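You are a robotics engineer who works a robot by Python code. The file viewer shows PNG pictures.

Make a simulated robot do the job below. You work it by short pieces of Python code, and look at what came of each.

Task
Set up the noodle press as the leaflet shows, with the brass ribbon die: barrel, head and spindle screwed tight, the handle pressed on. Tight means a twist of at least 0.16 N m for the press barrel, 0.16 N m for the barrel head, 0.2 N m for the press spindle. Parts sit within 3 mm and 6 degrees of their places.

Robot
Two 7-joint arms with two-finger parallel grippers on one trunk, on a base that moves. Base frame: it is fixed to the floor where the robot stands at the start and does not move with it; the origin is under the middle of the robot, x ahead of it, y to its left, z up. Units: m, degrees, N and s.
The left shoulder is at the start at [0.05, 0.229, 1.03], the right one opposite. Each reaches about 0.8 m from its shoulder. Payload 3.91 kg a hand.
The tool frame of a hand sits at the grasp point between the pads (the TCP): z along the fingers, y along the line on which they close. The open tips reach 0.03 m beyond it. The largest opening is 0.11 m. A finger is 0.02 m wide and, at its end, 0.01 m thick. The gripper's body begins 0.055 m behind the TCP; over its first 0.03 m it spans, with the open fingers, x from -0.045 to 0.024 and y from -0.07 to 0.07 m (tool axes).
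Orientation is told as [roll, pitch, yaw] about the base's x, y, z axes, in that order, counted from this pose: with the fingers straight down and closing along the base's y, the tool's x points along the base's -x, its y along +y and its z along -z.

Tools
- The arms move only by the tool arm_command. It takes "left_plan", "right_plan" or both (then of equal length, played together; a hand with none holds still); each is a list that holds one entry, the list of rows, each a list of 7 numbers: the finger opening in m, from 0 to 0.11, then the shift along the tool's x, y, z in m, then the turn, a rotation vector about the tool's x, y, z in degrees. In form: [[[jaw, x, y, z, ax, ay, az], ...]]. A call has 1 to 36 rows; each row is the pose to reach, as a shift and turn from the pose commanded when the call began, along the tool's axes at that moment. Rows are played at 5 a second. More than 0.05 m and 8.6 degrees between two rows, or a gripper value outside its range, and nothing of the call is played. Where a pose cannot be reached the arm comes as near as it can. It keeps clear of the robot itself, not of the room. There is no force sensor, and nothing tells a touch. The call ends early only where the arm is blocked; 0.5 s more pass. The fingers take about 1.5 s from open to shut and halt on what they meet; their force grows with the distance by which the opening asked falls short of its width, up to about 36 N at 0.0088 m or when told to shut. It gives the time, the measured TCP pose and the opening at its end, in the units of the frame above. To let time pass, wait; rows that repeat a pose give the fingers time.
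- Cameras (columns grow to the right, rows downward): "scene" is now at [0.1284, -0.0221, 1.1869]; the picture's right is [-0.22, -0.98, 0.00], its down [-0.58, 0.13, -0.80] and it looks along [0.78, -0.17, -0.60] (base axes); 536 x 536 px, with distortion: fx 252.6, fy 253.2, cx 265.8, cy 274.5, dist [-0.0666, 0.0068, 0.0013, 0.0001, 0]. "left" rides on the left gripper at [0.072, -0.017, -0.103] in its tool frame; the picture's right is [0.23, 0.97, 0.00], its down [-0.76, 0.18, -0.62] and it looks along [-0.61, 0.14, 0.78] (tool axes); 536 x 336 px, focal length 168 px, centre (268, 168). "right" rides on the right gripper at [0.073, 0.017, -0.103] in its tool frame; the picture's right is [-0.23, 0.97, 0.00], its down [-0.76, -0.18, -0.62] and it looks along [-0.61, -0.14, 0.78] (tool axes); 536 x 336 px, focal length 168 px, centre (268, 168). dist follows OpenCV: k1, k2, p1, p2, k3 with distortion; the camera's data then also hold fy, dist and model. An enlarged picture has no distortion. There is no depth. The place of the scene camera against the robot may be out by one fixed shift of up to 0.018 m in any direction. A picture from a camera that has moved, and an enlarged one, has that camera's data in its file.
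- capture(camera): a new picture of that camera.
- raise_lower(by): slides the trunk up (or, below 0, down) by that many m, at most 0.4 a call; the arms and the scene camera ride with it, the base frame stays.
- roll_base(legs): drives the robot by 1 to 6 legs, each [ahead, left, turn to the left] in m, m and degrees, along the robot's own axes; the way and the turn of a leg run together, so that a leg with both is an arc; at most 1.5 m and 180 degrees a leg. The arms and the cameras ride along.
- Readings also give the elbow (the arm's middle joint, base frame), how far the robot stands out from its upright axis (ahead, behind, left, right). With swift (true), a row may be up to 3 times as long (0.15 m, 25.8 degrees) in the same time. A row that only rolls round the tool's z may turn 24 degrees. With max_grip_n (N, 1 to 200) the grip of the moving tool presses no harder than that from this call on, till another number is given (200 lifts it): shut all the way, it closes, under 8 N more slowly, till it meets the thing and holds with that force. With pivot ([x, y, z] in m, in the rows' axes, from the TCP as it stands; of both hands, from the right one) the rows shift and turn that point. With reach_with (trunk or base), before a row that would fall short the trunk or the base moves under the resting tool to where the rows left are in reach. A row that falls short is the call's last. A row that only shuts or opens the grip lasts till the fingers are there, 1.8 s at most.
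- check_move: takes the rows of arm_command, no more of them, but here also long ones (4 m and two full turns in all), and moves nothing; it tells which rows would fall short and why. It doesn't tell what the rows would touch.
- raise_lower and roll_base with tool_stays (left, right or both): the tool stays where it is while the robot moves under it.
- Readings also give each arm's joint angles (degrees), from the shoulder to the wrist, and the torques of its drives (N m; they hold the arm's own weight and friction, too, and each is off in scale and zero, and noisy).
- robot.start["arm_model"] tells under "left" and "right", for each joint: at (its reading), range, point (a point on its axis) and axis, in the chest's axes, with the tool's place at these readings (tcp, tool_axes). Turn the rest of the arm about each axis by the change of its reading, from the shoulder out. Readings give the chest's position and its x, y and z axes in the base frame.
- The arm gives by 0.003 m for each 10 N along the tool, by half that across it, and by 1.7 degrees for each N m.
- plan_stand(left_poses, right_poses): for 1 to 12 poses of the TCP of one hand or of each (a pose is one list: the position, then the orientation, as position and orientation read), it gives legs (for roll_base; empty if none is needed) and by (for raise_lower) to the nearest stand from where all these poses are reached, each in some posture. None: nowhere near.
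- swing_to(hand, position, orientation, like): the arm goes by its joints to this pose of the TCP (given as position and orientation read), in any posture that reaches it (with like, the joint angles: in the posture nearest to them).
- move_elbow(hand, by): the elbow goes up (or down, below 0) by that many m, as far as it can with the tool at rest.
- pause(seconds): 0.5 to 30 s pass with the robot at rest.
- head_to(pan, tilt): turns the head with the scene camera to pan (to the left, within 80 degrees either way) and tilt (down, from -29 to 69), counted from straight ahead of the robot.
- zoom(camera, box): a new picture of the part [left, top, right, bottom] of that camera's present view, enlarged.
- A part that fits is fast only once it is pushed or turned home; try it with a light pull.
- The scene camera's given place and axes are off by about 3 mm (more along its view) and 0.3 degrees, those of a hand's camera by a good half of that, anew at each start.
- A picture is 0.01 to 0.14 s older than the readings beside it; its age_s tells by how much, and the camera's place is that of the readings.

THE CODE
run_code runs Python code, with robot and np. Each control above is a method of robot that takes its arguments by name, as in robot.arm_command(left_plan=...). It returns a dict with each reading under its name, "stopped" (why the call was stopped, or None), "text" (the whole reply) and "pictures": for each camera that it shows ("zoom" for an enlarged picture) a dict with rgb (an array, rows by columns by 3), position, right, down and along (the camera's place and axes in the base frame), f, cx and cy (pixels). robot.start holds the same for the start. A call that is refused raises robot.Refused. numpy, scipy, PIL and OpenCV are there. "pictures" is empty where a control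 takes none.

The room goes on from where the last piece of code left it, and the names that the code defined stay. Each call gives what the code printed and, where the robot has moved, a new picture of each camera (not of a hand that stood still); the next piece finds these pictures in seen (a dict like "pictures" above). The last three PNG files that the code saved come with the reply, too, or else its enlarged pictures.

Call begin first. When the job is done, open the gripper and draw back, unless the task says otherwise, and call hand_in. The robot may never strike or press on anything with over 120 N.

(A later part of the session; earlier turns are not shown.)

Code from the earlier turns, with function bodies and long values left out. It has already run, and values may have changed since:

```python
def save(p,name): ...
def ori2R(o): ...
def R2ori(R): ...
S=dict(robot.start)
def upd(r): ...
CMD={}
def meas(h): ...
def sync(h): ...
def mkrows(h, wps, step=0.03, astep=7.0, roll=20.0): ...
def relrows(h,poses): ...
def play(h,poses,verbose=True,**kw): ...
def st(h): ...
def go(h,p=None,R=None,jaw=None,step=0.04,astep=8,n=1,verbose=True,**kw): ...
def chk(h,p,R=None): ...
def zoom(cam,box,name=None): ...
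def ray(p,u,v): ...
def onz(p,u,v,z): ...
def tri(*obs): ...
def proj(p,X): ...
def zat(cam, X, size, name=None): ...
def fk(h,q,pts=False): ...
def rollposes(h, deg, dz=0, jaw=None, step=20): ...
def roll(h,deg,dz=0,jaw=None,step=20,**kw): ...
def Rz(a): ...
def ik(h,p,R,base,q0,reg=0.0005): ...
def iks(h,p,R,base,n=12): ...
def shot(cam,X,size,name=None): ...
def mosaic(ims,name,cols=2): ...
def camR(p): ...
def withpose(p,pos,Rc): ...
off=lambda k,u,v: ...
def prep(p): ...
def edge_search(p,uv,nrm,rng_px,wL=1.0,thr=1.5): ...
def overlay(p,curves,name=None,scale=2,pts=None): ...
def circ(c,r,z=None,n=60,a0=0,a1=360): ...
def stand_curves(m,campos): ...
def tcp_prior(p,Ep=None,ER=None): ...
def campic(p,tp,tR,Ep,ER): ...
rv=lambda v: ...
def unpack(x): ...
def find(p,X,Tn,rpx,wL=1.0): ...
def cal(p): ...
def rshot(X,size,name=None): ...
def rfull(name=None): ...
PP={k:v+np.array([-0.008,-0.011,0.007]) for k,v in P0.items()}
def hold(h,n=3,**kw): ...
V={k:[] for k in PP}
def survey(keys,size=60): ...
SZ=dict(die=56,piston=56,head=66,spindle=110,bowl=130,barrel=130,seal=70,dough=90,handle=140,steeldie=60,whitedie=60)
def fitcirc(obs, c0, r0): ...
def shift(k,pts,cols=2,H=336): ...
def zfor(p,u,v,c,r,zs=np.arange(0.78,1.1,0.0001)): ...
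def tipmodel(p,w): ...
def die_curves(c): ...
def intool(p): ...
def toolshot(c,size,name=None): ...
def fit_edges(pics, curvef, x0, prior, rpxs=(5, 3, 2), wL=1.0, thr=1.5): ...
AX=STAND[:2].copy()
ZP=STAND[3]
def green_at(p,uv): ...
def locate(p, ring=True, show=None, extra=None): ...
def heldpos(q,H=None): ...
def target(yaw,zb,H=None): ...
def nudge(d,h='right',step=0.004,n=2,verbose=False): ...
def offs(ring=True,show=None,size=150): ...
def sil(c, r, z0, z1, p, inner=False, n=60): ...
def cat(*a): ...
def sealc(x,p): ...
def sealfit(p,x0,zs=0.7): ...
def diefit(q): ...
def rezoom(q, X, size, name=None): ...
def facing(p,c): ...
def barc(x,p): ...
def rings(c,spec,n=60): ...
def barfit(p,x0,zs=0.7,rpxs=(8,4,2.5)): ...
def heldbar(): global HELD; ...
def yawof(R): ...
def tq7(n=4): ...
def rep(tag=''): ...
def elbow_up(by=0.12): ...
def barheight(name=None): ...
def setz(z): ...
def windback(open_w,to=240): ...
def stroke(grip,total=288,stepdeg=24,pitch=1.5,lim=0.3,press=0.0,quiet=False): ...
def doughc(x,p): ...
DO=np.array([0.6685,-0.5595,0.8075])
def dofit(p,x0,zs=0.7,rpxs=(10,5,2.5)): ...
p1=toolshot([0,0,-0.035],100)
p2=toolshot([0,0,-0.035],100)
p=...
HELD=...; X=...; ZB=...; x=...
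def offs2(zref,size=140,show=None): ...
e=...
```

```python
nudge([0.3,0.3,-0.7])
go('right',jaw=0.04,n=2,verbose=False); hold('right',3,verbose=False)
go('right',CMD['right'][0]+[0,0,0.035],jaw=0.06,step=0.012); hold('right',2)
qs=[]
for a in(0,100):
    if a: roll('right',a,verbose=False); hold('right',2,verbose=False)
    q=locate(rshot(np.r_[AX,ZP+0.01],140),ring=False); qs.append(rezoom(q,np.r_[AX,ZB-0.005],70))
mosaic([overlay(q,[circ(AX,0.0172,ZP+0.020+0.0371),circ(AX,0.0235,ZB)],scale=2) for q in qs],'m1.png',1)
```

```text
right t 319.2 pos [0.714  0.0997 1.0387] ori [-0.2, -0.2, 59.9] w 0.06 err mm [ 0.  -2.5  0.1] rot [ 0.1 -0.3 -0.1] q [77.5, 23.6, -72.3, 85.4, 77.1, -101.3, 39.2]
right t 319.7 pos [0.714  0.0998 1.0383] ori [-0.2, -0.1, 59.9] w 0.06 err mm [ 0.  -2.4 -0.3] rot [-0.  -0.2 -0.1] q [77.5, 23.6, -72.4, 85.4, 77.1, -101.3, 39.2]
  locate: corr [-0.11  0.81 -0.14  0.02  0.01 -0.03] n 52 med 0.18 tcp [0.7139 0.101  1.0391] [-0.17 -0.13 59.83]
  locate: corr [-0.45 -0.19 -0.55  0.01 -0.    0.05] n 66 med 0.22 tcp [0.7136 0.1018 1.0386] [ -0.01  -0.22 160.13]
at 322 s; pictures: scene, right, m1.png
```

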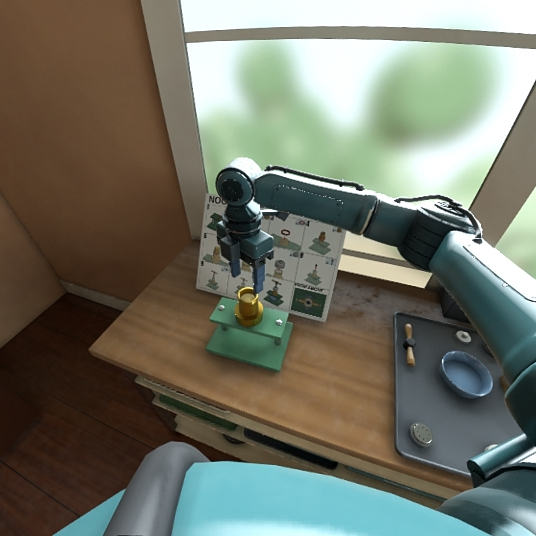

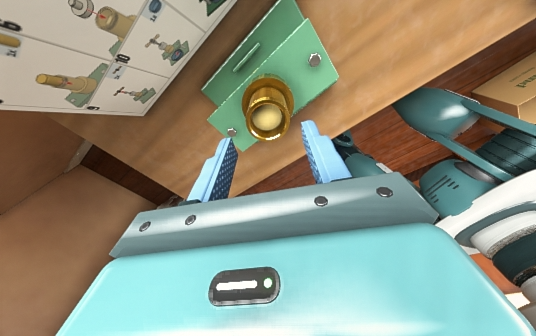

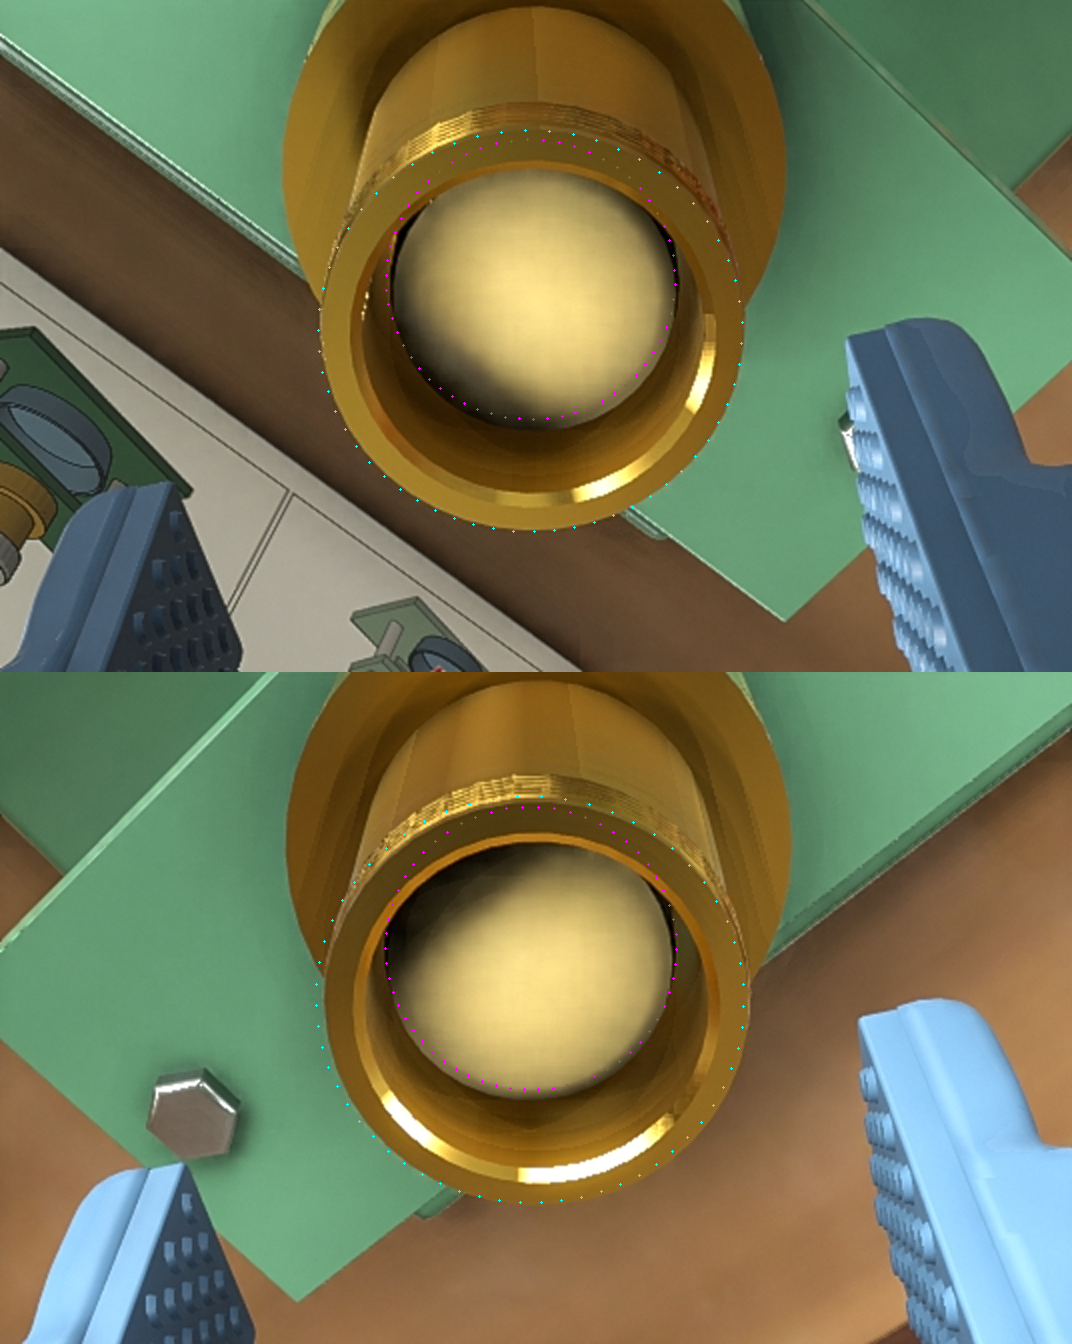

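```python
go('right',CMD['right'][0]+[0,0,0.02],jaw=0.09,verbose=False); roll('right',-100,verbose=False)
go('right',[0.76,-0.15,1.04],[0,0,40],step=0.035,verbose=False)
go('right',[0.88,-0.38,0.98],[0,0,20],step=0.035,verbose=False)
print(tri((V['piston'][0],267,182),(V['piston'][1],802-536,187),(V['piston'][2],279,503-336)))
PP['piston']=np.array([0.945,-0.430,0.825]); PP['head']=np.array([0.947,-0.511,0.833]); V['piston']=[];V['head']=[]
r=go('right',[0.94,-0.43,0.94],[0,0,10],step=0.03); hold('right',2); survey(['piston','head'],SZ); print(r['text'])
for a in(80,-160):
    roll('right',a,verbose=False); hold('right',2); survey(['piston'],SZ)
mosaic(V['piston']+V['head'],'m1.png')
```

```text
(array([ 0.9462, -0.4316,  0.8274]), [np.float64(0.5), np.float64(0.6), np.float64(1.0)])
right t 329.6 pos [ 0.938  -0.4295  0.9385] ori [0.1, -0.1, 9.8] w 0.0901 err mm [-2.   0.5 -1.5] rot [ 0.1 -0.1 -0.2] q [50.9, 89.8, -70.7, 73.1, 95.8, -71.0, 12.7]
right t 330.0 pos [ 0.9381 -0.4291  0.9385] ori [0.1, -0.1, 9.9] w 0.0901 err mm [-1.9  0.9 -1.5] rot [ 0.1 -0.1 -0.1] q [51.0, 89.8, -70.7, 73.1, 95.8, -71.0, 12.7]
t: 329.6
left_position: [0.3189, 0.3245, 1.319]
left_orientation: [0.1, -0.2, -84.6]
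left_width: 0.1098
left_joint angles: [155.8, 60.2, -120.0, 100.4, -54.6, 112.9, 94.2]
left_joint torques: [7.51, -7.47, 5.74, -3.25, 0.16, 0.04, -0.12]
left_elbow: [0.0468, 0.302, 1.3819]
right_position: [0.938, -0.4295, 0.9385]
right_orientation: [0.1, -0.1, 9.8]
right_width: 0.0901
right_joint angles: [50.9, 89.8, -70.7, 73.1, 95.8, -71.0, 12.7]
right_joint torques: [5.59, 8.67, 5.73, 0.29, 0.1, 0.05, 0.04]
right_elbow: [0.667, -0.5192, 1.2272]
right joints allow a turn about the tool's z of: [160.0, -180.0]
trunk travel left (down, up): [-0.455, 0.048]
robot x, y, heading: [0.2658, -0.1559, 40.3]
stands out: [0.414, 0.295, 0.56, 0.705]
chest position: [0.2664, -0.1545, 1.232]
chest axes: [[0.7631, 0.6462, 0.0], [-0.6462, 0.7631, -0.0001], [-0.0001, 0.0001, 1.0]]
head pan, tilt: [-15.1, 42.1]
right t 331.7 pos [ 0.9399 -0.4297  0.9397] ori [0.2, -0.1, 89.9] w 0.0901 err mm [-0.1  0.3 -0.3] rot [ 0.1  0.2 -0.1] q [48.6, 89.5, -68.0, 72.5, 96.0, -71.4, -67.7]
right t 334.2 pos [ 0.9401 -0.43    0.9399] ori [0.0, 0.1, -69.9] w 0.0901 err mm [ 0.1  0.  -0.1] rot [0.1 0.  0.1] q [44.1, 89.5, -63.5, 72.5, 95.8, -71.4, 92.1]
at 334 s; pictures: scene, right, m1.png
```

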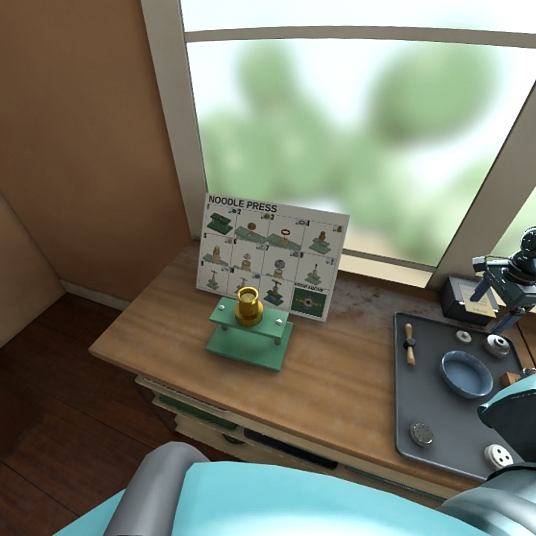

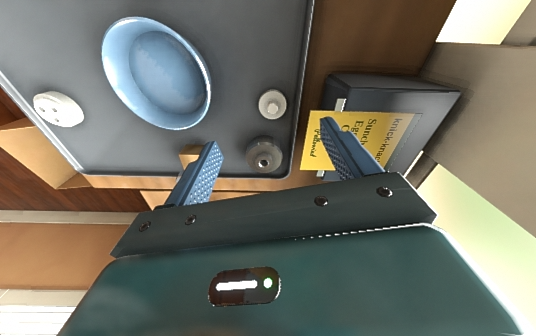

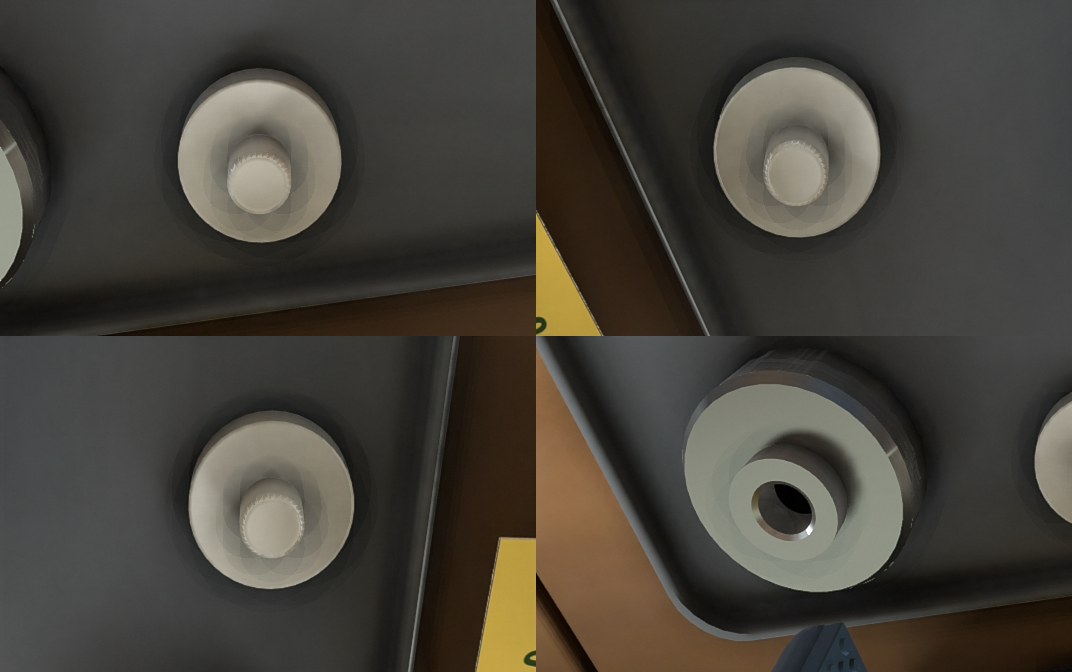

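```python
Pv=V['piston']
print('stem top',tri((Pv[0],259.5,184),(Pv[1],796-536,175),(Pv[2],272,527-336)))
print('disc',fitcirc([(Pv[0],[(178,162),(341,162),(260,242),(260,80)]),(Pv[1],shift(1,[(714,150),(880,153),(797,237),(797,67)])),(Pv[2],shift(2,[(189,503),(354,505),(271,589),(271,420)]))],[0.946,-0.4316,0.815],0.018))
def pisc(x,p):
    x=x/1000; a=facing(p,x); cx,cy,zd,rd,z0,zs,rs=x
    return rings([cx,cy,0],[(rd,zd,a+95,a+265),(rd,zd,a-50,a+50),(rd,z0,a-65,a+65),(rs,zs,a+100,a+260)],90)
x,e=fit_edges(Pv,pisc,[946.2,-431.6,814.5,18,807.5,827,6.5],[2,2,2,2,2,2,2],rpxs=(5,3,2.5),thr=1.0); print(x,e); PIx=x
mosaic([overlay(p,[pisc(x,p)[0]],scale=2)[60:560,280:780] for p in Pv],'m1.png',3)
```

```text
stem top (array([ 0.946 , -0.4314,  0.8277]), [np.float64(0.4), np.float64(0.1), np.float64(0.4)])
disc (array([ 0.946 , -0.4315,  0.8162,  0.0184]), np.float64(0.25))
[ 946.1507 -431.5848  816.5929   18.3991  808.2498  828.3508    6.5315] (372, 0.23)
at 334 s; pictures: m1.png
```

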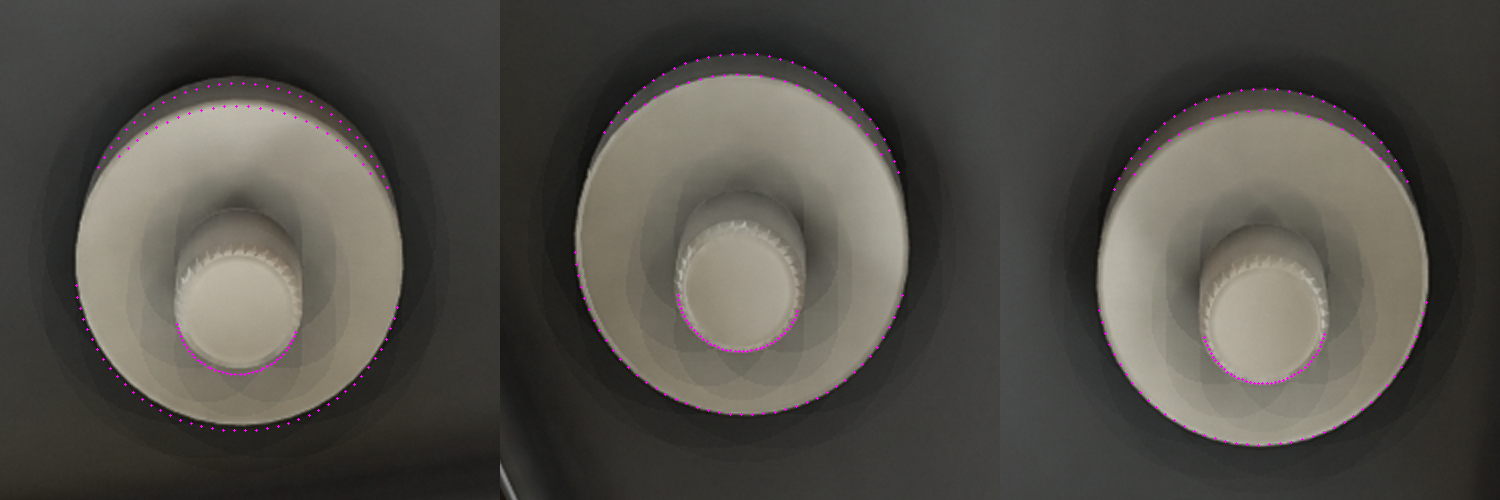

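```python
PI=np.array([0.9461,-0.4315,0.808])
def pifit(p,x0,zs=0.7,rpxs=(10,5,2.5)):
    f=lambda x,p: pisc(np.r_[x[0],x[1],x[2]+8.3,18.4,x[2],x[2]+20.1,6.53],p)
    x,e=fit_edges([p],f,x0,[3,3,zs],rpxs=rpxs,thr=1.0); return x,e,f(x,p)[0]
go('right',jaw=0.036,verbose=False); roll('right',80,verbose=False)
go('right',[PI[0],PI[1],0.88],step=0.015); hold('right',2)
p=rshot(PI+[0,0,0.01],80); x,e,X=pifit(p,PI*1000); print(x,e,p['tp'])
if np.linalg.norm(x[:2]-PI[:2]*1000)<3 and e[0]>80:
    d=x-p['tp']*1000; nudge([d[0],d[1],d[2]+43],step=0.008)
    p=rshot(PI+[0,0,0.01],80); x,e,X=pifit(p,PI*1000); print(x,e,p['tp'],'rel',x-p['tp']*1000)
overlay(p,[X],'m1.png')
```

```text
right t 340.9 pos [ 0.9465 -0.431   0.8798] ori [0.0, 0.0, 9.8] w 0.0357 err mm [ 0.4  0.5 -0.2] rot [-0.   0.  -0.2] q [41.5, 83.0, -67.6, 64.5, 96.8, -64.3, 9.2]
right t 341.4 pos [ 0.9467 -0.431   0.8798] ori [0.0, 0.0, 9.8] w 0.0357 err mm [ 0.6  0.5 -0.2] rot [-0.   0.  -0.2] q [41.5, 82.9, -67.5, 64.4, 96.8, -64.4, 9.2]
[ 946.3192 -431.4324  808.4239] (139, 0.27) [ 0.9467 -0.4315  0.8811]
[ 945.2993 -432.2012  807.7074] (138, 0.32) [ 0.9462 -0.4334  0.8508] rel [ -0.8964   1.1564 -43.1175]
at 343 s; pictures: scene, right, m1.png
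```

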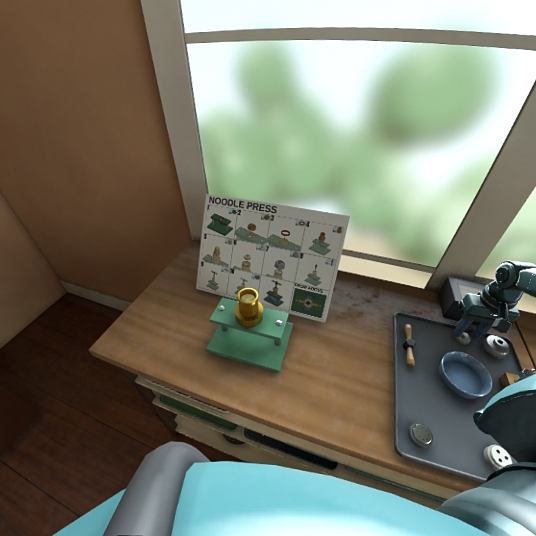

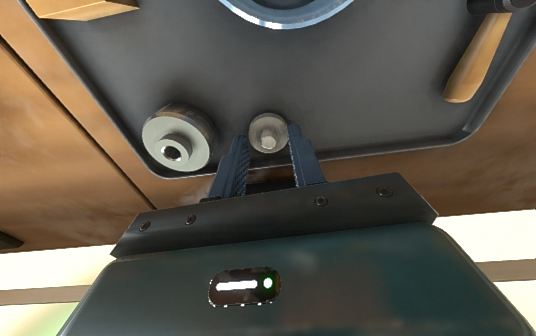

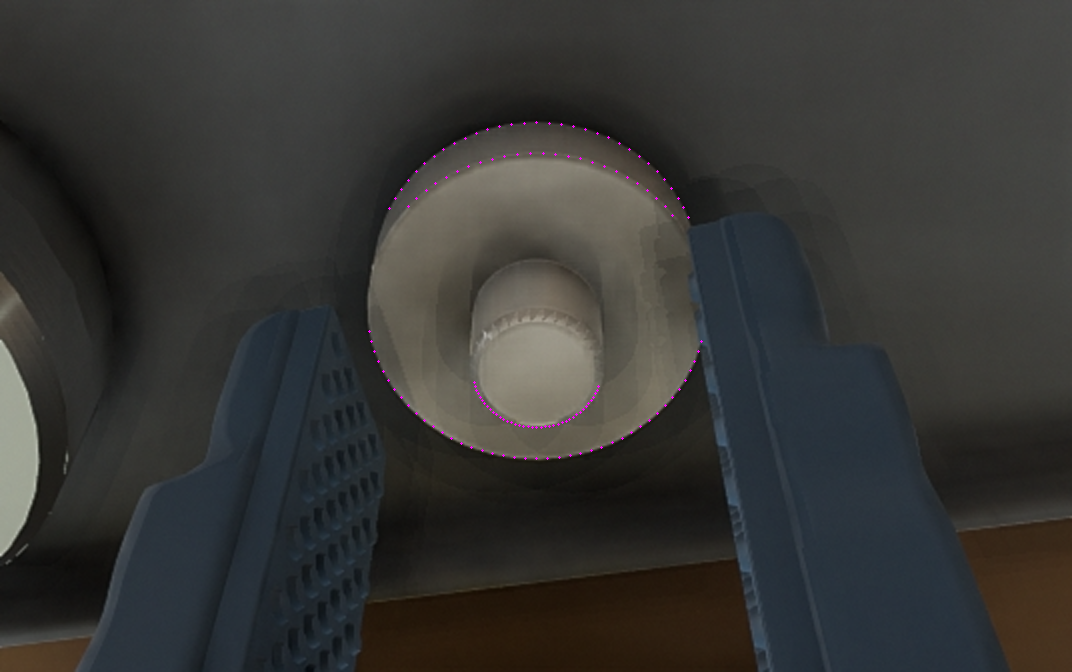

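```python
nudge([-0.7,0.9,-0.3])
p0=toolshot([0,0,-0.033],80); x0,e,X=pifit(intool(p0),[0,0,-43],0.7); print(x0,e)
go('right',jaw=0.0,n=2,max_grip_n=12); hold('right',3)
p1=toolshot([0,0,-0.033],80)
nudge([0,0,20],step=0.007); go('right',[0.93,-0.42,0.97],step=0.025); hold('right',2)
p2=toolshot([0,0,-0.033],80)
def pifit2(p,x0,zs=0.5):
    def f(x,p):
        a=facing(p,x/1000); return rings(x/1000,[(0.0184,0.0083,a-55,a+55),(0.0184,0,a-60,a+60),(0.00653,0.0201,a+120,a+240),(0.0184,0.0083,a+160,a+200)],90)
    x,e=fit_edges([p],f,x0,[2,2,zs],rpxs=(6,4,2.5),thr=1.0); return x,e,f(x,p)[0]
for p in(p0,p1,p2):
    q=intool(p); x,e,X=pifit2(q,x0*[1,0,1]); print(x,e)
HELD=x/1000; overlay(q,[X],'m1.png')
```

```text
[ -0.319    0.3243 -42.2659] (138, 0.4)
right t 346.2 pos [ 0.9455 -0.4319  0.8502] ori [0.0, 0.0, 9.8] w 0.0131 err mm [ 0.5 -1.3  0.2] rot [-0.   0.  -0.2] q [39.2, 79.5, -68.1, 60.3, 97.4, -61.3, 7.6]
right t 346.9 pos [ 0.9455 -0.4319  0.8502] ori [0.0, 0.0, 9.8] w 0.0131 err mm [ 0.5 -1.3  0.2] rot [-0.   0.  -0.2] q [39.2, 79.5, -68.1, 60.3, 97.4, -61.3, 7.6]
right t 350.0 pos [ 0.9289 -0.4207  0.9721] ori [0.0, 0.0, 9.8] w 0.0131 err mm [-1.1 -0.7  2.1] rot [-0.   0.  -0.2] q [44.8, 92.9, -61.2, 78.4, 95.5, -74.4, 15.7]
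right t 350.4 pos [ 0.9291 -0.4206  0.9718] ori [0.0, 0.0, 9.8] w 0.0131 err mm [-0.9 -0.6  1.8] rot [-0.   0.  -0.2] q [44.8, 92.8, -61.2, 78.3, 95.6, -74.4, 15.6]
[ -0.2502   0.301  -42.5241] (95, 0.32)
[ -0.3317   0.239  -42.1738] (84, 0.27)
[ -0.3371   0.2467 -42.0671] (88, 0.35)
at 350 s; pictures: scene, right, m1.png
```

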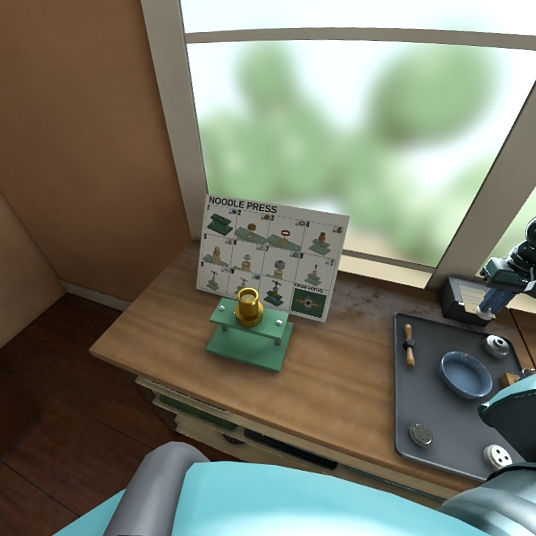

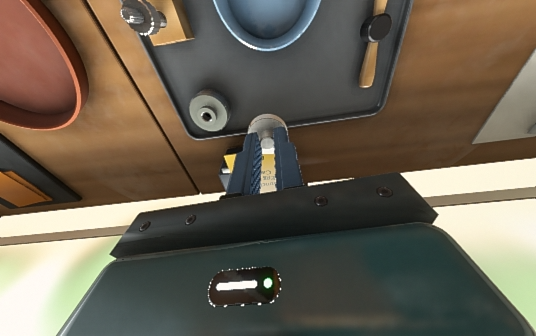

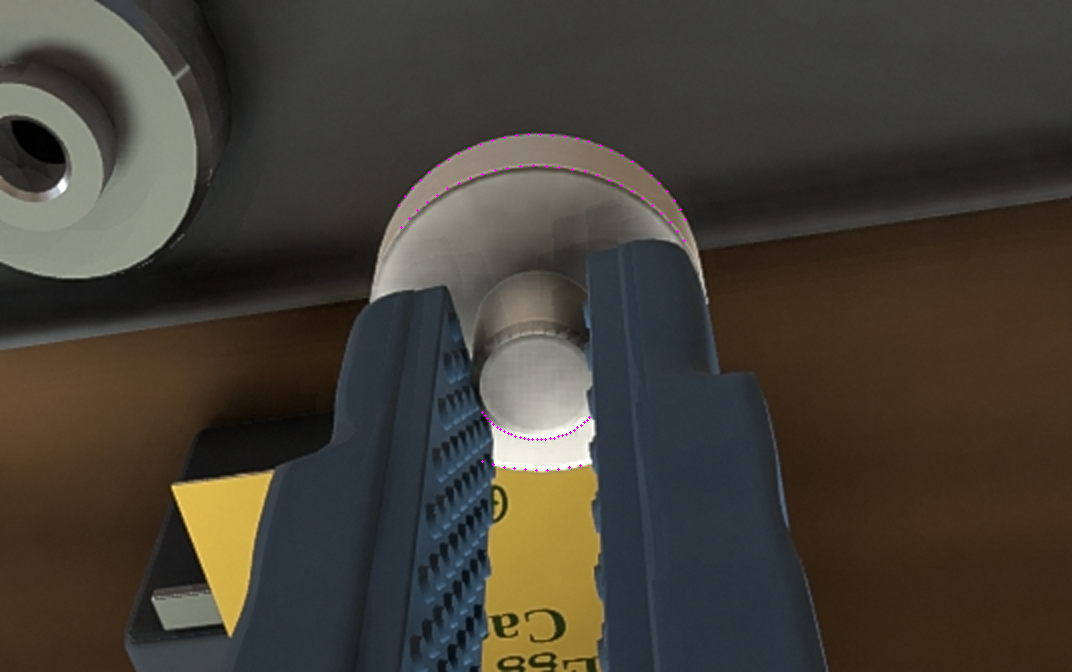

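```python
def barvis(x,p,rim=True):
    a=facing(p,x/1000); sp=[(0.0337,0.0245,a-95,a+95),(0.0337,0,a-50,a+50)]
    if rim: sp+=[(0.0235,0.073,a-85,a+85),(0.0192,0.073,a-50,a+50)]
    return rings(x/1000,sp,100)
def offs3(zref,rim=True,show=None,size=140):
    q=locate(rshot(np.r_[AX,ZP+0.01],size),ring=False)
    q2=rezoom(q,np.r_[AX,ZB-0.02],90)
    x,e=fit_edges([q2],lambda x,p:barvis(x,p,rim),np.r_[AX,ZP+0.001]*1000,[2,2,0.2],rpxs=(5,3,2.5))
    h=heldpos(q)*1000; ee=np.r_[h[:2]-x[:2],h[2]-zref*1000]
    print('barrel',np.round(x-np.r_[AX,ZP]*1000,2),e,'held - barrel',np.round(ee,2),'cmd z',round(CMD['right'][0][2],4),'tq',S['right_joint torques'])
    if show: overlay(q2,[barvis(x,q2,rim)[0]],show)
    return ee
go('right',[0.78,-0.2,1.04],[0,0,40],step=0.035,verbose=False)
go('right',target(60,1.0),[0,0,60],step=0.035); elbow_up(0.08)
go('right',target(60,0.980),step=0.008); hold('right',2)
e=offs3(ZB); nudge([-e[0],-e[1],-(e[2]-3)]); e=offs3(ZB,show='m1.png')
s=shot('scene',np.r_[AX,ZB]+[0.002,0.009,-0.005],50,'z1.png')
```

```text
right t 354.7 pos [0.716  0.1001 1.0444] ori [0.0, 0.2, 59.9] w 0.0131 err mm [ 1.2 -2.2  2.3] rot [-0.2  0.1 -0.1] q [78.9, 23.9, -73.4, 84.9, 78.7, -101.2, 38.8]
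elbow [0.7446, -0.199, 1.2683] [97.0, 25.2, -100.1, 85.4, 96.8, -83.3, 39.6] None
right t 356.4 pos [0.7163 0.0996 1.0443] ori [0.1, -0.2, 60.1] w 0.0131 err mm [ 1.5 -2.7  2.2] rot [ 0.2 -0.   0.1] q [97.0, 25.2, -100.0, 85.4, 96.8, -83.4, 39.5]
right t 357.4 pos [0.7157 0.1003 1.0225] ori [0.1, -0.2, 60.1] w 0.0131 err mm [ 0.9 -2.   0.4] rot [ 0.2 -0.   0.1] q [94.8, 24.7, -100.7, 84.9, 95.1, -81.6, 39.7]
right t 357.9 pos [0.7157 0.0999 1.0222] ori [0.1, -0.2, 60.1] w 0.0131 err mm [ 0.9 -2.4  0.1] rot [ 0.2 -0.   0.1] q [94.8, 24.7, -100.7, 85.0, 95.0, -81.6, 39.7]
  locate: corr [ 0.16  0.75 -0.44  0.03  0.01 -0.04] n 60 med 0.12 tcp [0.7156 0.1009 1.0223] [ 0.11 -0.22 60.02]
barrel [-0.32 -0.1   0.77] (138, 0.48) held - barrel [ 1.14 -1.15  7.63] cmd z 1.0221 tq [14.1, 0.46, 6.21, 0.24, 0.03, 0.11, 0.08]
  locate: corr [ 0.15 -0.37 -0.91 -0.01  0.   -0.02] n 60 med 0.12 tcp [0.7134 0.1026 1.0181] [ 0.07 -0.2  59.98]
barrel [-0.21  0.03  0.89] (134, 0.37) held - barrel [-1.14  0.39  3.39] cmd z 1.0174 tq [13.95, 0.44, 6.41, 0.03, 0.06, 0.14, 0.08]
at 359 s; pictures: scene, right, m1.png, z1.png
```

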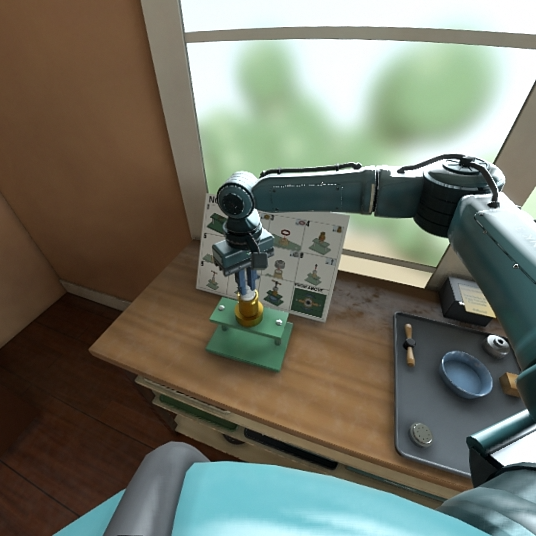

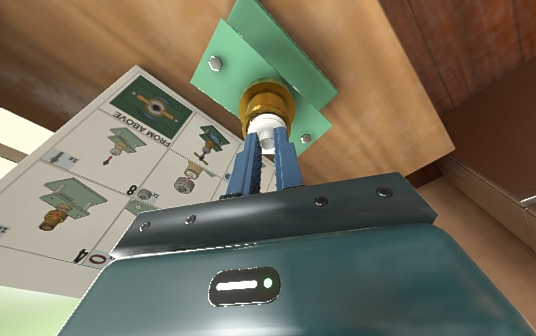

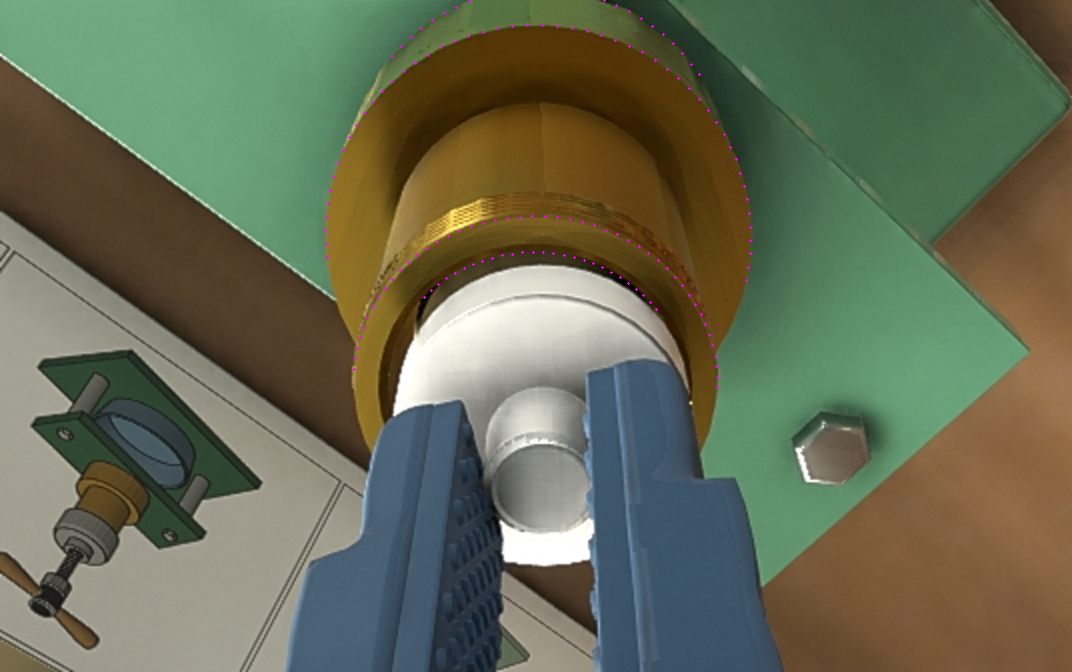

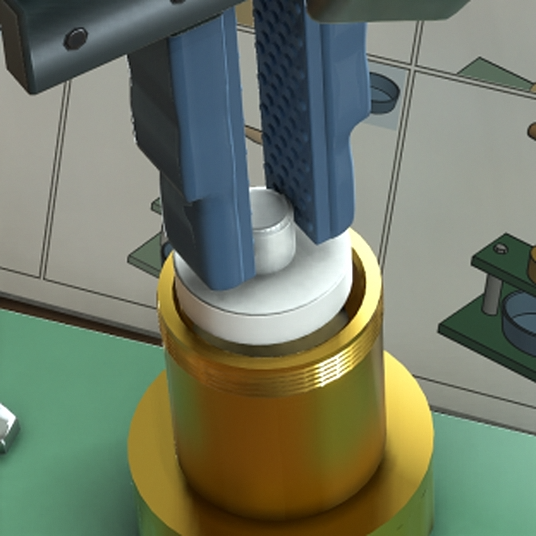

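```python
def centre(fn,e,tol=0.35,n=5,g=0.8):
    for i in range(n):
        if np.linalg.norm(e[:2])<tol: break
        nudge([-e[0]*g,-e[1]*g,0]); e=fn()
    return e
fn=lambda:offs3(ZB)
e=centre(fn,e)
nudge([-e[0]*.5,-e[1]*.5,-2]); e=fn(); e=centre(fn,e)
for i in range(7):
    z0=e[2]; dz=min(2.2,e[2]+11.3)
    if dz<0.4: break
    nudge([-e[0]*.5,-e[1]*.5,-dz]); e=fn()
    if z0-e[2]<dz*0.4 and dz>1.5: print('held up'); break
s=shot('scene',np.r_[AX,ZB]+[0.002,0.009,-0.005],50,'z1.png')
```

```text
locate: corr [-0.    0.04 -0.06  0.01  0.01 -0.03] n 61 med 0.12 tcp [0.7148 0.1021 1.0179] [ 0.06 -0.15 60.01]
barrel [-0.26 -0.01  0.8 ] (137, 0.42) held - barrel [ 0.32 -0.08  3.22] cmd z 1.0174 tq [13.9, -0.09, 6.42, 0.34, 0.01, 0.11, 0.11]
  locate: corr [ 0.2   0.15 -0.45  0.01  0.   -0.04] n 59 med 0.13 tcp [0.7146 0.1025 1.0165] [ 0.04 -0.17 60.02]
barrel [-0.3  -0.04  0.73] (133, 0.47) held - barrel [0.11 0.39 1.81] cmd z 1.0154 tq [14.17, 0.32, 6.39, 0.31, 0.08, 0.15, 0.11]
  locate: corr [ 0.17  0.18 -0.42  0.01  0.01 -0.04] n 59 med 0.12 tcp [0.7146 0.1025 1.0166] [ 0.04 -0.17 60.01]
barrel [-0.31 -0.02  0.72] (134, 0.47) held - barrel [0.2  0.35 1.89] cmd z 1.0154 tq [14.21, -0.06, 6.2, 0.09, 0.02, 0.09, 0.08]
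  locate: corr [ 0.11 -0.35  0.4   0.    0.01 -0.04] n 61 med 0.16 tcp [0.7147 0.1025 1.0154] [ 0.06 -0.2  60.02]
barrel [-0.27 -0.03  0.73] (134, 0.5) held - barrel [0.23 0.33 0.68] cmd z 1.0154 tq [13.9, -0.39, 6.18, 0.16, 0.06, 0.1, 0.08]
  locate: corr [ 0.16 -0.62 -0.48 -0.01  0.01 -0.05] n 59 med 0.13 tcp [0.7137 0.1022 1.0155] [ 0.01 -0.16 60.04]
barrel [-0.2   0.1   1.11] (135, 0.41) held - barrel [-0.84 -0.12  0.79] cmd z 1.0154 tq [14.13, 0.41, 6.44, 0.27, 0.06, 0.15, 0.09]
  locate: corr [ 0.78 -0.05 -0.49  0.   -0.01 -0.04] n 59 med 0.11 tcp [0.7146 0.1025 1.0154] [ 0.03 -0.19 60.03]
barrel [-0.27  0.01  0.78] (135, 0.44) held - barrel [0.17 0.3  0.73] cmd z 1.0154 tq [13.92, -0.27, 6.21, 0.13, 0.02, 0.11, 0.09]
  locate: corr [ 0.15 -0.7   0.   -0.    0.01 -0.04] n 61 med 0.14 tcp [0.7148 0.1018 1.0139] [-0.05 -0.18 60.01]
barrel [-0.26  0.12  1.13] (136, 0.34) held - barrel [ 0.38 -0.53 -0.79] cmd z 1.0132 tq [13.93, 0.42, 6.45, 0.1, 0.02, 0.11, 0.07]
  locate: corr [ 0.42 -0.29 -0.13 -0.   -0.   -0.03] n 58 med 0.13 tcp [0.7151 0.1016 1.0113] [ 0.09 -0.23 60.  ]
barrel [-0.16 -0.01  1.02] (121, 0.3) held - barrel [ 0.47 -0.58 -3.4 ] cmd z 1.011 tq [14.08, -0.19, 6.3, -0.01, 0.02, 0.09, 0.1]
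  locate: corr [ 0.79 -0.26 -0.25  0.   -0.01 -0.04] n 60 med 0.13 tcp [0.7145 0.1026 1.0092] [ 0.05 -0.21 60.04]
barrel [-0.11 -0.01  1.01] (120, 0.39) held - barrel [-0.11  0.43 -5.5 ] cmd z 1.0088 tq [14.29, 0.44, 6.32, 0.14, 0.03, 0.13, 0.04]
  locate: corr [ 0.63  0.06  0.12  0.01 -0.01 -0.04] n 58 med 0.12 tcp [0.7141 0.1014 1.0071] [ 0.03 -0.22 60.01]
barrel [-0.14  0.05  1.1 ] (124, 0.26) held - barrel [-0.49 -0.86 -7.57] cmd z 1.0066 tq [13.82, 0.08, 6.23, 0.46, 0.07, 0.1, 0.1]
  locate: corr [ 0.49  1.06 -0.24  0.03 -0.   -0.03] n 59 med 0.14 tcp [0.7141 0.1026 1.0057] [ 0.08 -0.19 60.02]
barrel [-0.05 -0.01  1.14] (120, 0.48) held - barrel [-0.62  0.48 -9.  ] cmd z 1.0044 tq [14.01, -0.13, 6.12, 0.23, 0.07, 0.18, 0.06]
  locate: corr [ 0.47 -0.32 -0.55 -0.   -0.   -0.04] n 60 med 0.12 tcp [0.7149 0.1025 1.004 ] [ 0.01 -0.2  60.  ]
barrel [-0.18  0.07  1.12] (125, 0.34) held - barrel [  0.38   0.28 -10.69] cmd z 1.0022 tq [12.59, 0.36, 5.39, 0.43, 0.03, 0.12, 0.08]
  locate: corr [ 0.47 -0.27 -0.55  0.    0.   -0.04] n 59 med 0.12 tcp [0.7149 0.1026 1.004 ] [ 0.01 -0.23 59.99]
barrel [-0.17  0.09  1.13] (125, 0.36) held - barrel [  0.36   0.32 -10.71] cmd z 1.0016 tq [11.91, -0.32, 4.98, 0.34, 0.04, 0.15, 0.07]
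at 372 s; pictures: scene, right, z1.png
```

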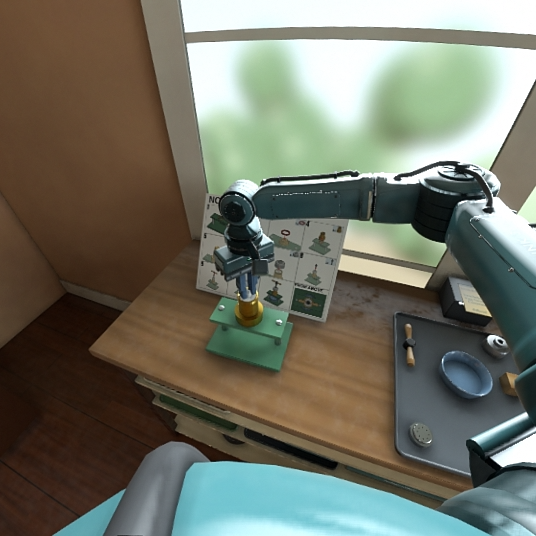

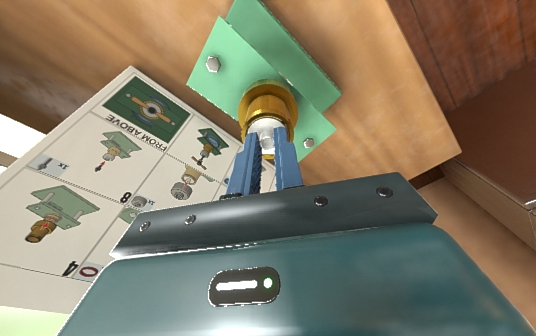

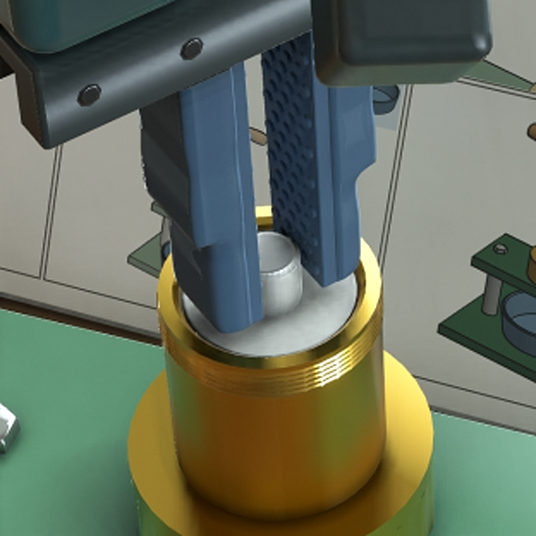

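```python
nudge([0,0,1.2]); go('right',jaw=0.018,n=2,verbose=False); hold('right',2,verbose=False)
go('right',CMD['right'][0]+[0,0,0.006],step=0.003,verbose=False)
go('right',CMD['right'][0]+[0,0,0.03],jaw=0.06,step=0.012); hold('right',2)
qs=[]
for a in(0,100,-190):
    if a: roll('right',a,verbose=False); hold('right',2,verbose=False)
    q=locate(rshot(np.r_[AX,ZP+0.01],140),ring=False); qs.append(rezoom(q,np.r_[AX,ZB],70))
def f(x,p):
    a=facing(p,x/1000); return rings(x/1000,[(0.00653,0.0201,a+100,a+260),(0.0184,0.0083,a+130,a+230)],90)
x,e=fit_edges(qs,f,np.r_[AX,ZB-0.0107]*1000,[1,1,3],thr=1.0); print('piston bottom - plate',x-np.r_[AX,ZP]*1000,e)
mosaic([overlay(q,[f(x,q)[0],circ(AX,0.0235,ZB)],scale=2)[:,250:820] for q in qs],'m1.png',3)
```

```text
right t 376.0 pos [0.7141 0.1016 1.0392] ori [0.1, -0.1, 60.1] w 0.0601 err mm [-0.4 -1.1  0.4] rot [0.1 0.  0.1] q [96.2, 24.7, -100.1, 84.9, 96.3, -83.0, 39.6]
right t 376.5 pos [0.7141 0.1019 1.039 ] ori [0.1, -0.1, 60.1] w 0.0601 err mm [-0.4 -0.8  0.2] rot [0.1 0.  0.1] q [96.2, 24.7, -100.1, 84.9, 96.2, -83.0, 39.6]
  locate: corr [ 0.96 -0.12  0.01 -0.01 -0.02 -0.01] n 61 med 0.18 tcp [0.7156 0.1019 1.039 ] [ 0.04 -0.11 59.97]
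  locate: corr [ 0.03 -0.48 -0.34  0.   -0.01  0.03] n 66 med 0.17 tcp [0.7141 0.1027 1.0392] [  0.11  -0.26 160.08]
  locate: corr [ 0.27 -0.1  -0.05 -0.01 -0.    0.03] n 64 med 0.12 tcp [0.7151 0.1019 1.0393] [ -0.12  -0.02 -30.15]
piston bottom - plate [ 0.3698  0.2719 63.0199] (143, 0.54)
at 382 s; pictures: scene, right, m1.png
```

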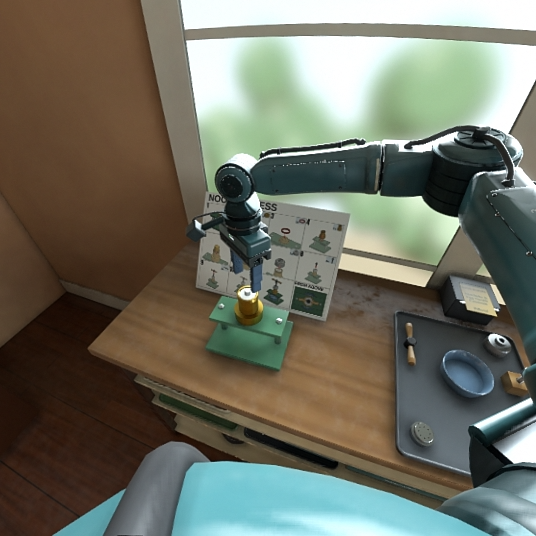

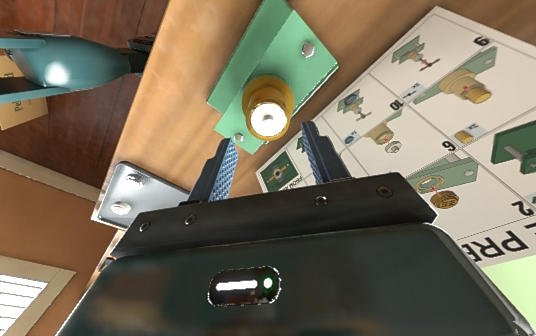

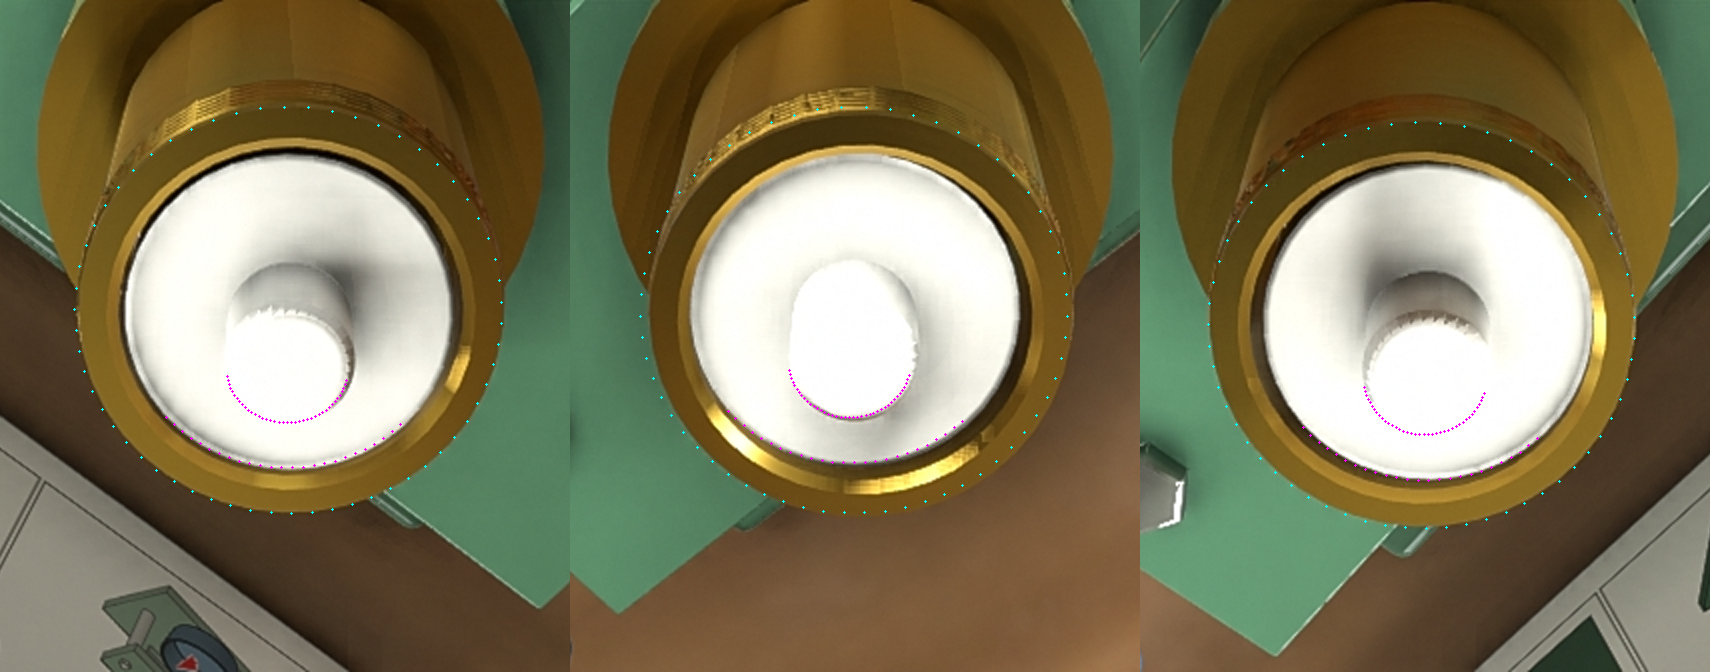

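```python
go('right',CMD['right'][0]+[0,0,0.02],jaw=0.09,verbose=False); roll('right',70,verbose=False)
go('right',[0.76,-0.15,1.05],[0,0,40],step=0.035,verbose=False)
go('right',[0.88,-0.42,0.99],[0,0,20],step=0.035,verbose=False)
V['head']=[]; SZ['head']=75
r=go('right',[0.945,-0.511,0.955],[0,0,10],step=0.03); hold('right',2); survey(['head'],SZ); print(r['text'])
for a in(90,-170):
    roll('right',a,verbose=False); hold('right',2); survey(['head'],SZ)
mosaic(V['head'],'m1.png')
```

```text
right t 389.5 pos [ 0.9468 -0.5099  0.955 ] ori [0.0, 0.1, 10.1] w 0.0901 err mm [1.8 1.1 0. ] rot [-0.   0.1  0.1] q [95.9, 93.2, -111.9, 62.1, 97.3, -75.9, -1.8]
right t 389.9 pos [ 0.9467 -0.5097  0.955 ] ori [-0.1, 0.0, 10.1] w 0.0901 err mm [1.7 1.3 0. ] rot [-0.1 -0.   0.1] q [95.9, 93.3, -111.8, 62.3, 97.1, -75.8, -1.6]
t: 389.5
left_position: [0.3192, 0.3245, 1.319]
left_orientation: [0.1, -0.2, -84.6]
left_width: 0.1098
left_joint angles: [156.0, 59.4, -119.6, 98.9, -54.1, 113.8, 93.8]
left_joint torques: [7.8, -8.03, 5.71, -3.52, 0.18, 0.04, -0.13]
left_elbow: [0.0505, 0.3022, 1.3799]
right_position: [0.9468, -0.5099, 0.955]
right_orientation: [0.0, 0.1, 10.1]
right_width: 0.0901
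right_joint angles: [95.9, 93.2, -111.9, 62.1, 97.3, -75.9, -1.8]
right_joint torques: [3.78, -1.67, 5.47, 0.14, -0.09, 0.21, 0.14]
right_elbow: [0.656, -0.5318, 1.2138]
right joints allow a turn about the tool's z of: [170.0, -170.0]
trunk travel left (down, up): [-0.447, 0.056]
robot x, y, heading: [0.2659, -0.1559, 40.3]
stands out: [0.414, 0.295, 0.557, 0.771]
chest position: [0.2671, -0.1542, 1.2237]
chest axes: [[0.7631, 0.6462, -0.0001], [-0.6462, 0.7631, 0.0], [0.0, 0.0001, 1.0]]
head pan, tilt: [-15.1, 42.1]
right t 392.0 pos [ 0.9457 -0.5098  0.9552] ori [0.0, 0.0, 100.0] w 0.0901 err mm [0.7 1.2 0.2] rot [-0.  0.  0.] q [90.5, 93.3, -107.0, 62.2, 97.9, -75.4, -91.8]
right t 394.7 pos [ 0.9455 -0.5098  0.955 ] ori [0.1, -0.1, -70.0] w 0.0901 err mm [0.5 1.2 0. ] rot [-0.1 -0.1  0. ] q [79.8, 93.3, -97.4, 62.6, 98.7, -74.6, 78.2]
at 395 s; pictures: scene, right, m1.png
```

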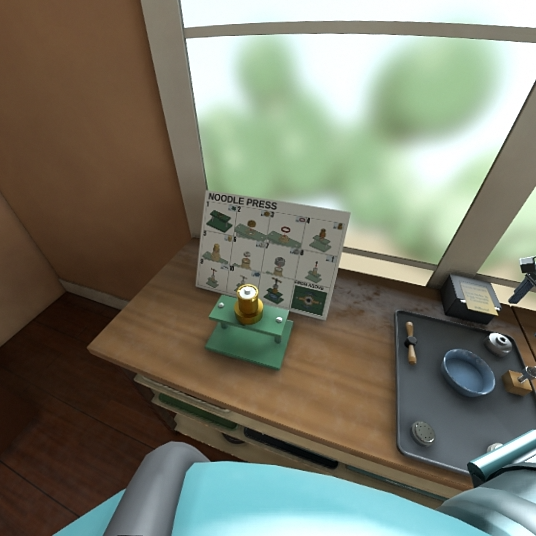

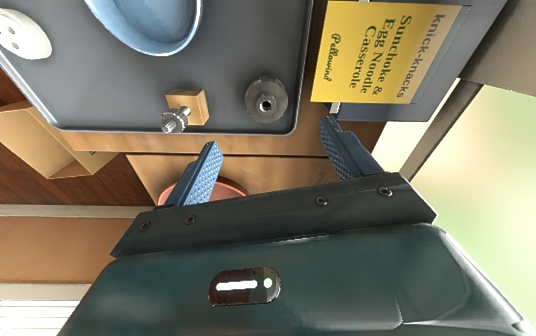

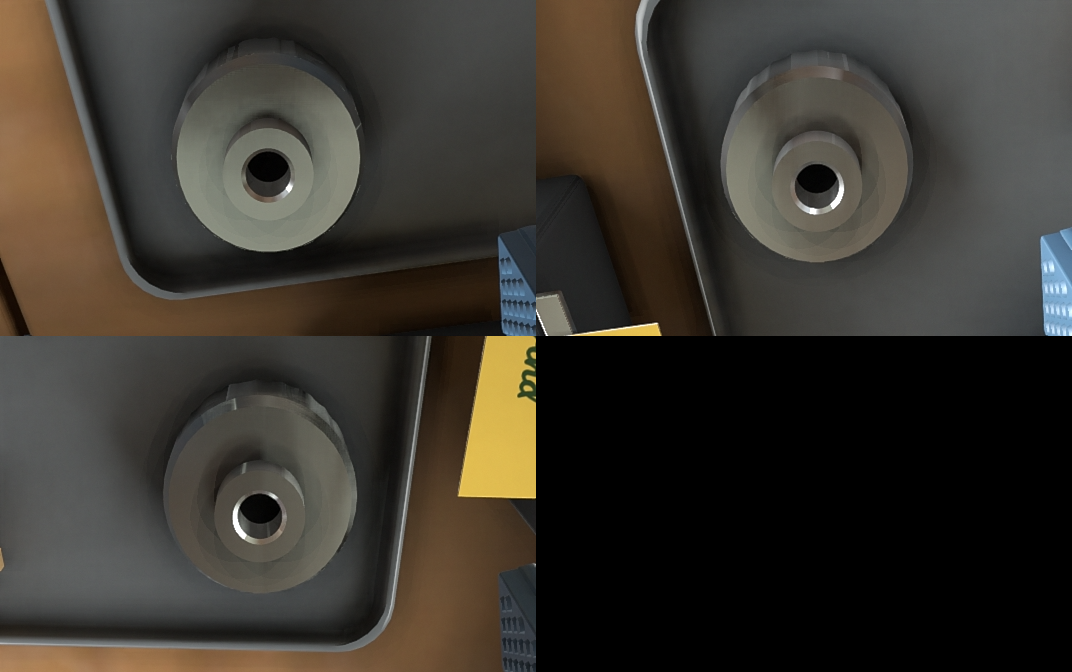

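```python
Hv=V['head']
print('boss top',fitcirc([(Hv[0],[(224,174),(313,174),(268,221),(268,127)]),(Hv[1],shift(1,[(773,187),(862,187),(818,232),(818,141)])),(Hv[2],shift(2,[(215,516),(304,516),(260,562),(260,472)]))],[0.947,-0.511,0.84],0.012))
print('top',fitcirc([(Hv[0],[(177,158),(359,158),(268,251),(268,64)]),(Hv[1],shift(1,[(726,172),(908,172),(817,261),(817,78)])),(Hv[2],shift(2,[(168,500),(351,500),(260,592),(260,407)]))],[0.947,-0.511,0.83],0.026))
def headc(x,p):
    x=x/1000; a=facing(p,x); cx,cy,zt,rt,ro,z0,zs,rs,rh=x
    return rings([cx,cy,0],[(rt,zt),(ro,z0,a-60,a+60),(rs,zs),(rh,zs)],70)
x,e=fit_edges(Hv,headc,[946.5,-509.5,833,26,28,807.5,842,12.3,7.3],[2,2,2,2,2,2,2,2,2],rpxs=(6,4,2.5),thr=0.8); print(x,e); HEx=x
mosaic([overlay(p,[headc(x,p)[0]],scale=2)[40:560,280:800] for p in Hv],'m1.png',3)
pf=rfull()
print('note corner',tri((Hv[1],659-536,323),(Hv[2],459,496-336)))
for uv in[(327,3),(311,102),(325,120),(413,104),(463,5)]: print(uv,onz(pf,*uv,0.88))
```

```text
boss top (array([ 0.9437, -0.5097,  0.8441,  0.0127]), np.float64(0.41))
top (array([ 0.9438, -0.5097,  0.8341,  0.0266]), np.float64(0.38))
[ 944.2327 -509.8633  833.3224   26.8663   27.8764  807.2278  842.6153
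   12.9124    6.6203] (581, 0.84)
note corner (array([ 0.988 , -0.4872,  0.8773]), [np.float64(0.8), np.float64(0.8)])
(327, 3) [ 0.98   -0.4141  0.88  ]
(311, 102) [ 0.9885 -0.4871  0.88  ]
(325, 120) [ 1.0094 -0.5042  0.88  ]
(413, 104) [ 1.0947 -0.4763  0.88  ]
(463, 5) [ 1.0836 -0.4026  0.88  ]
at 395 s; pictures: m1.png
```

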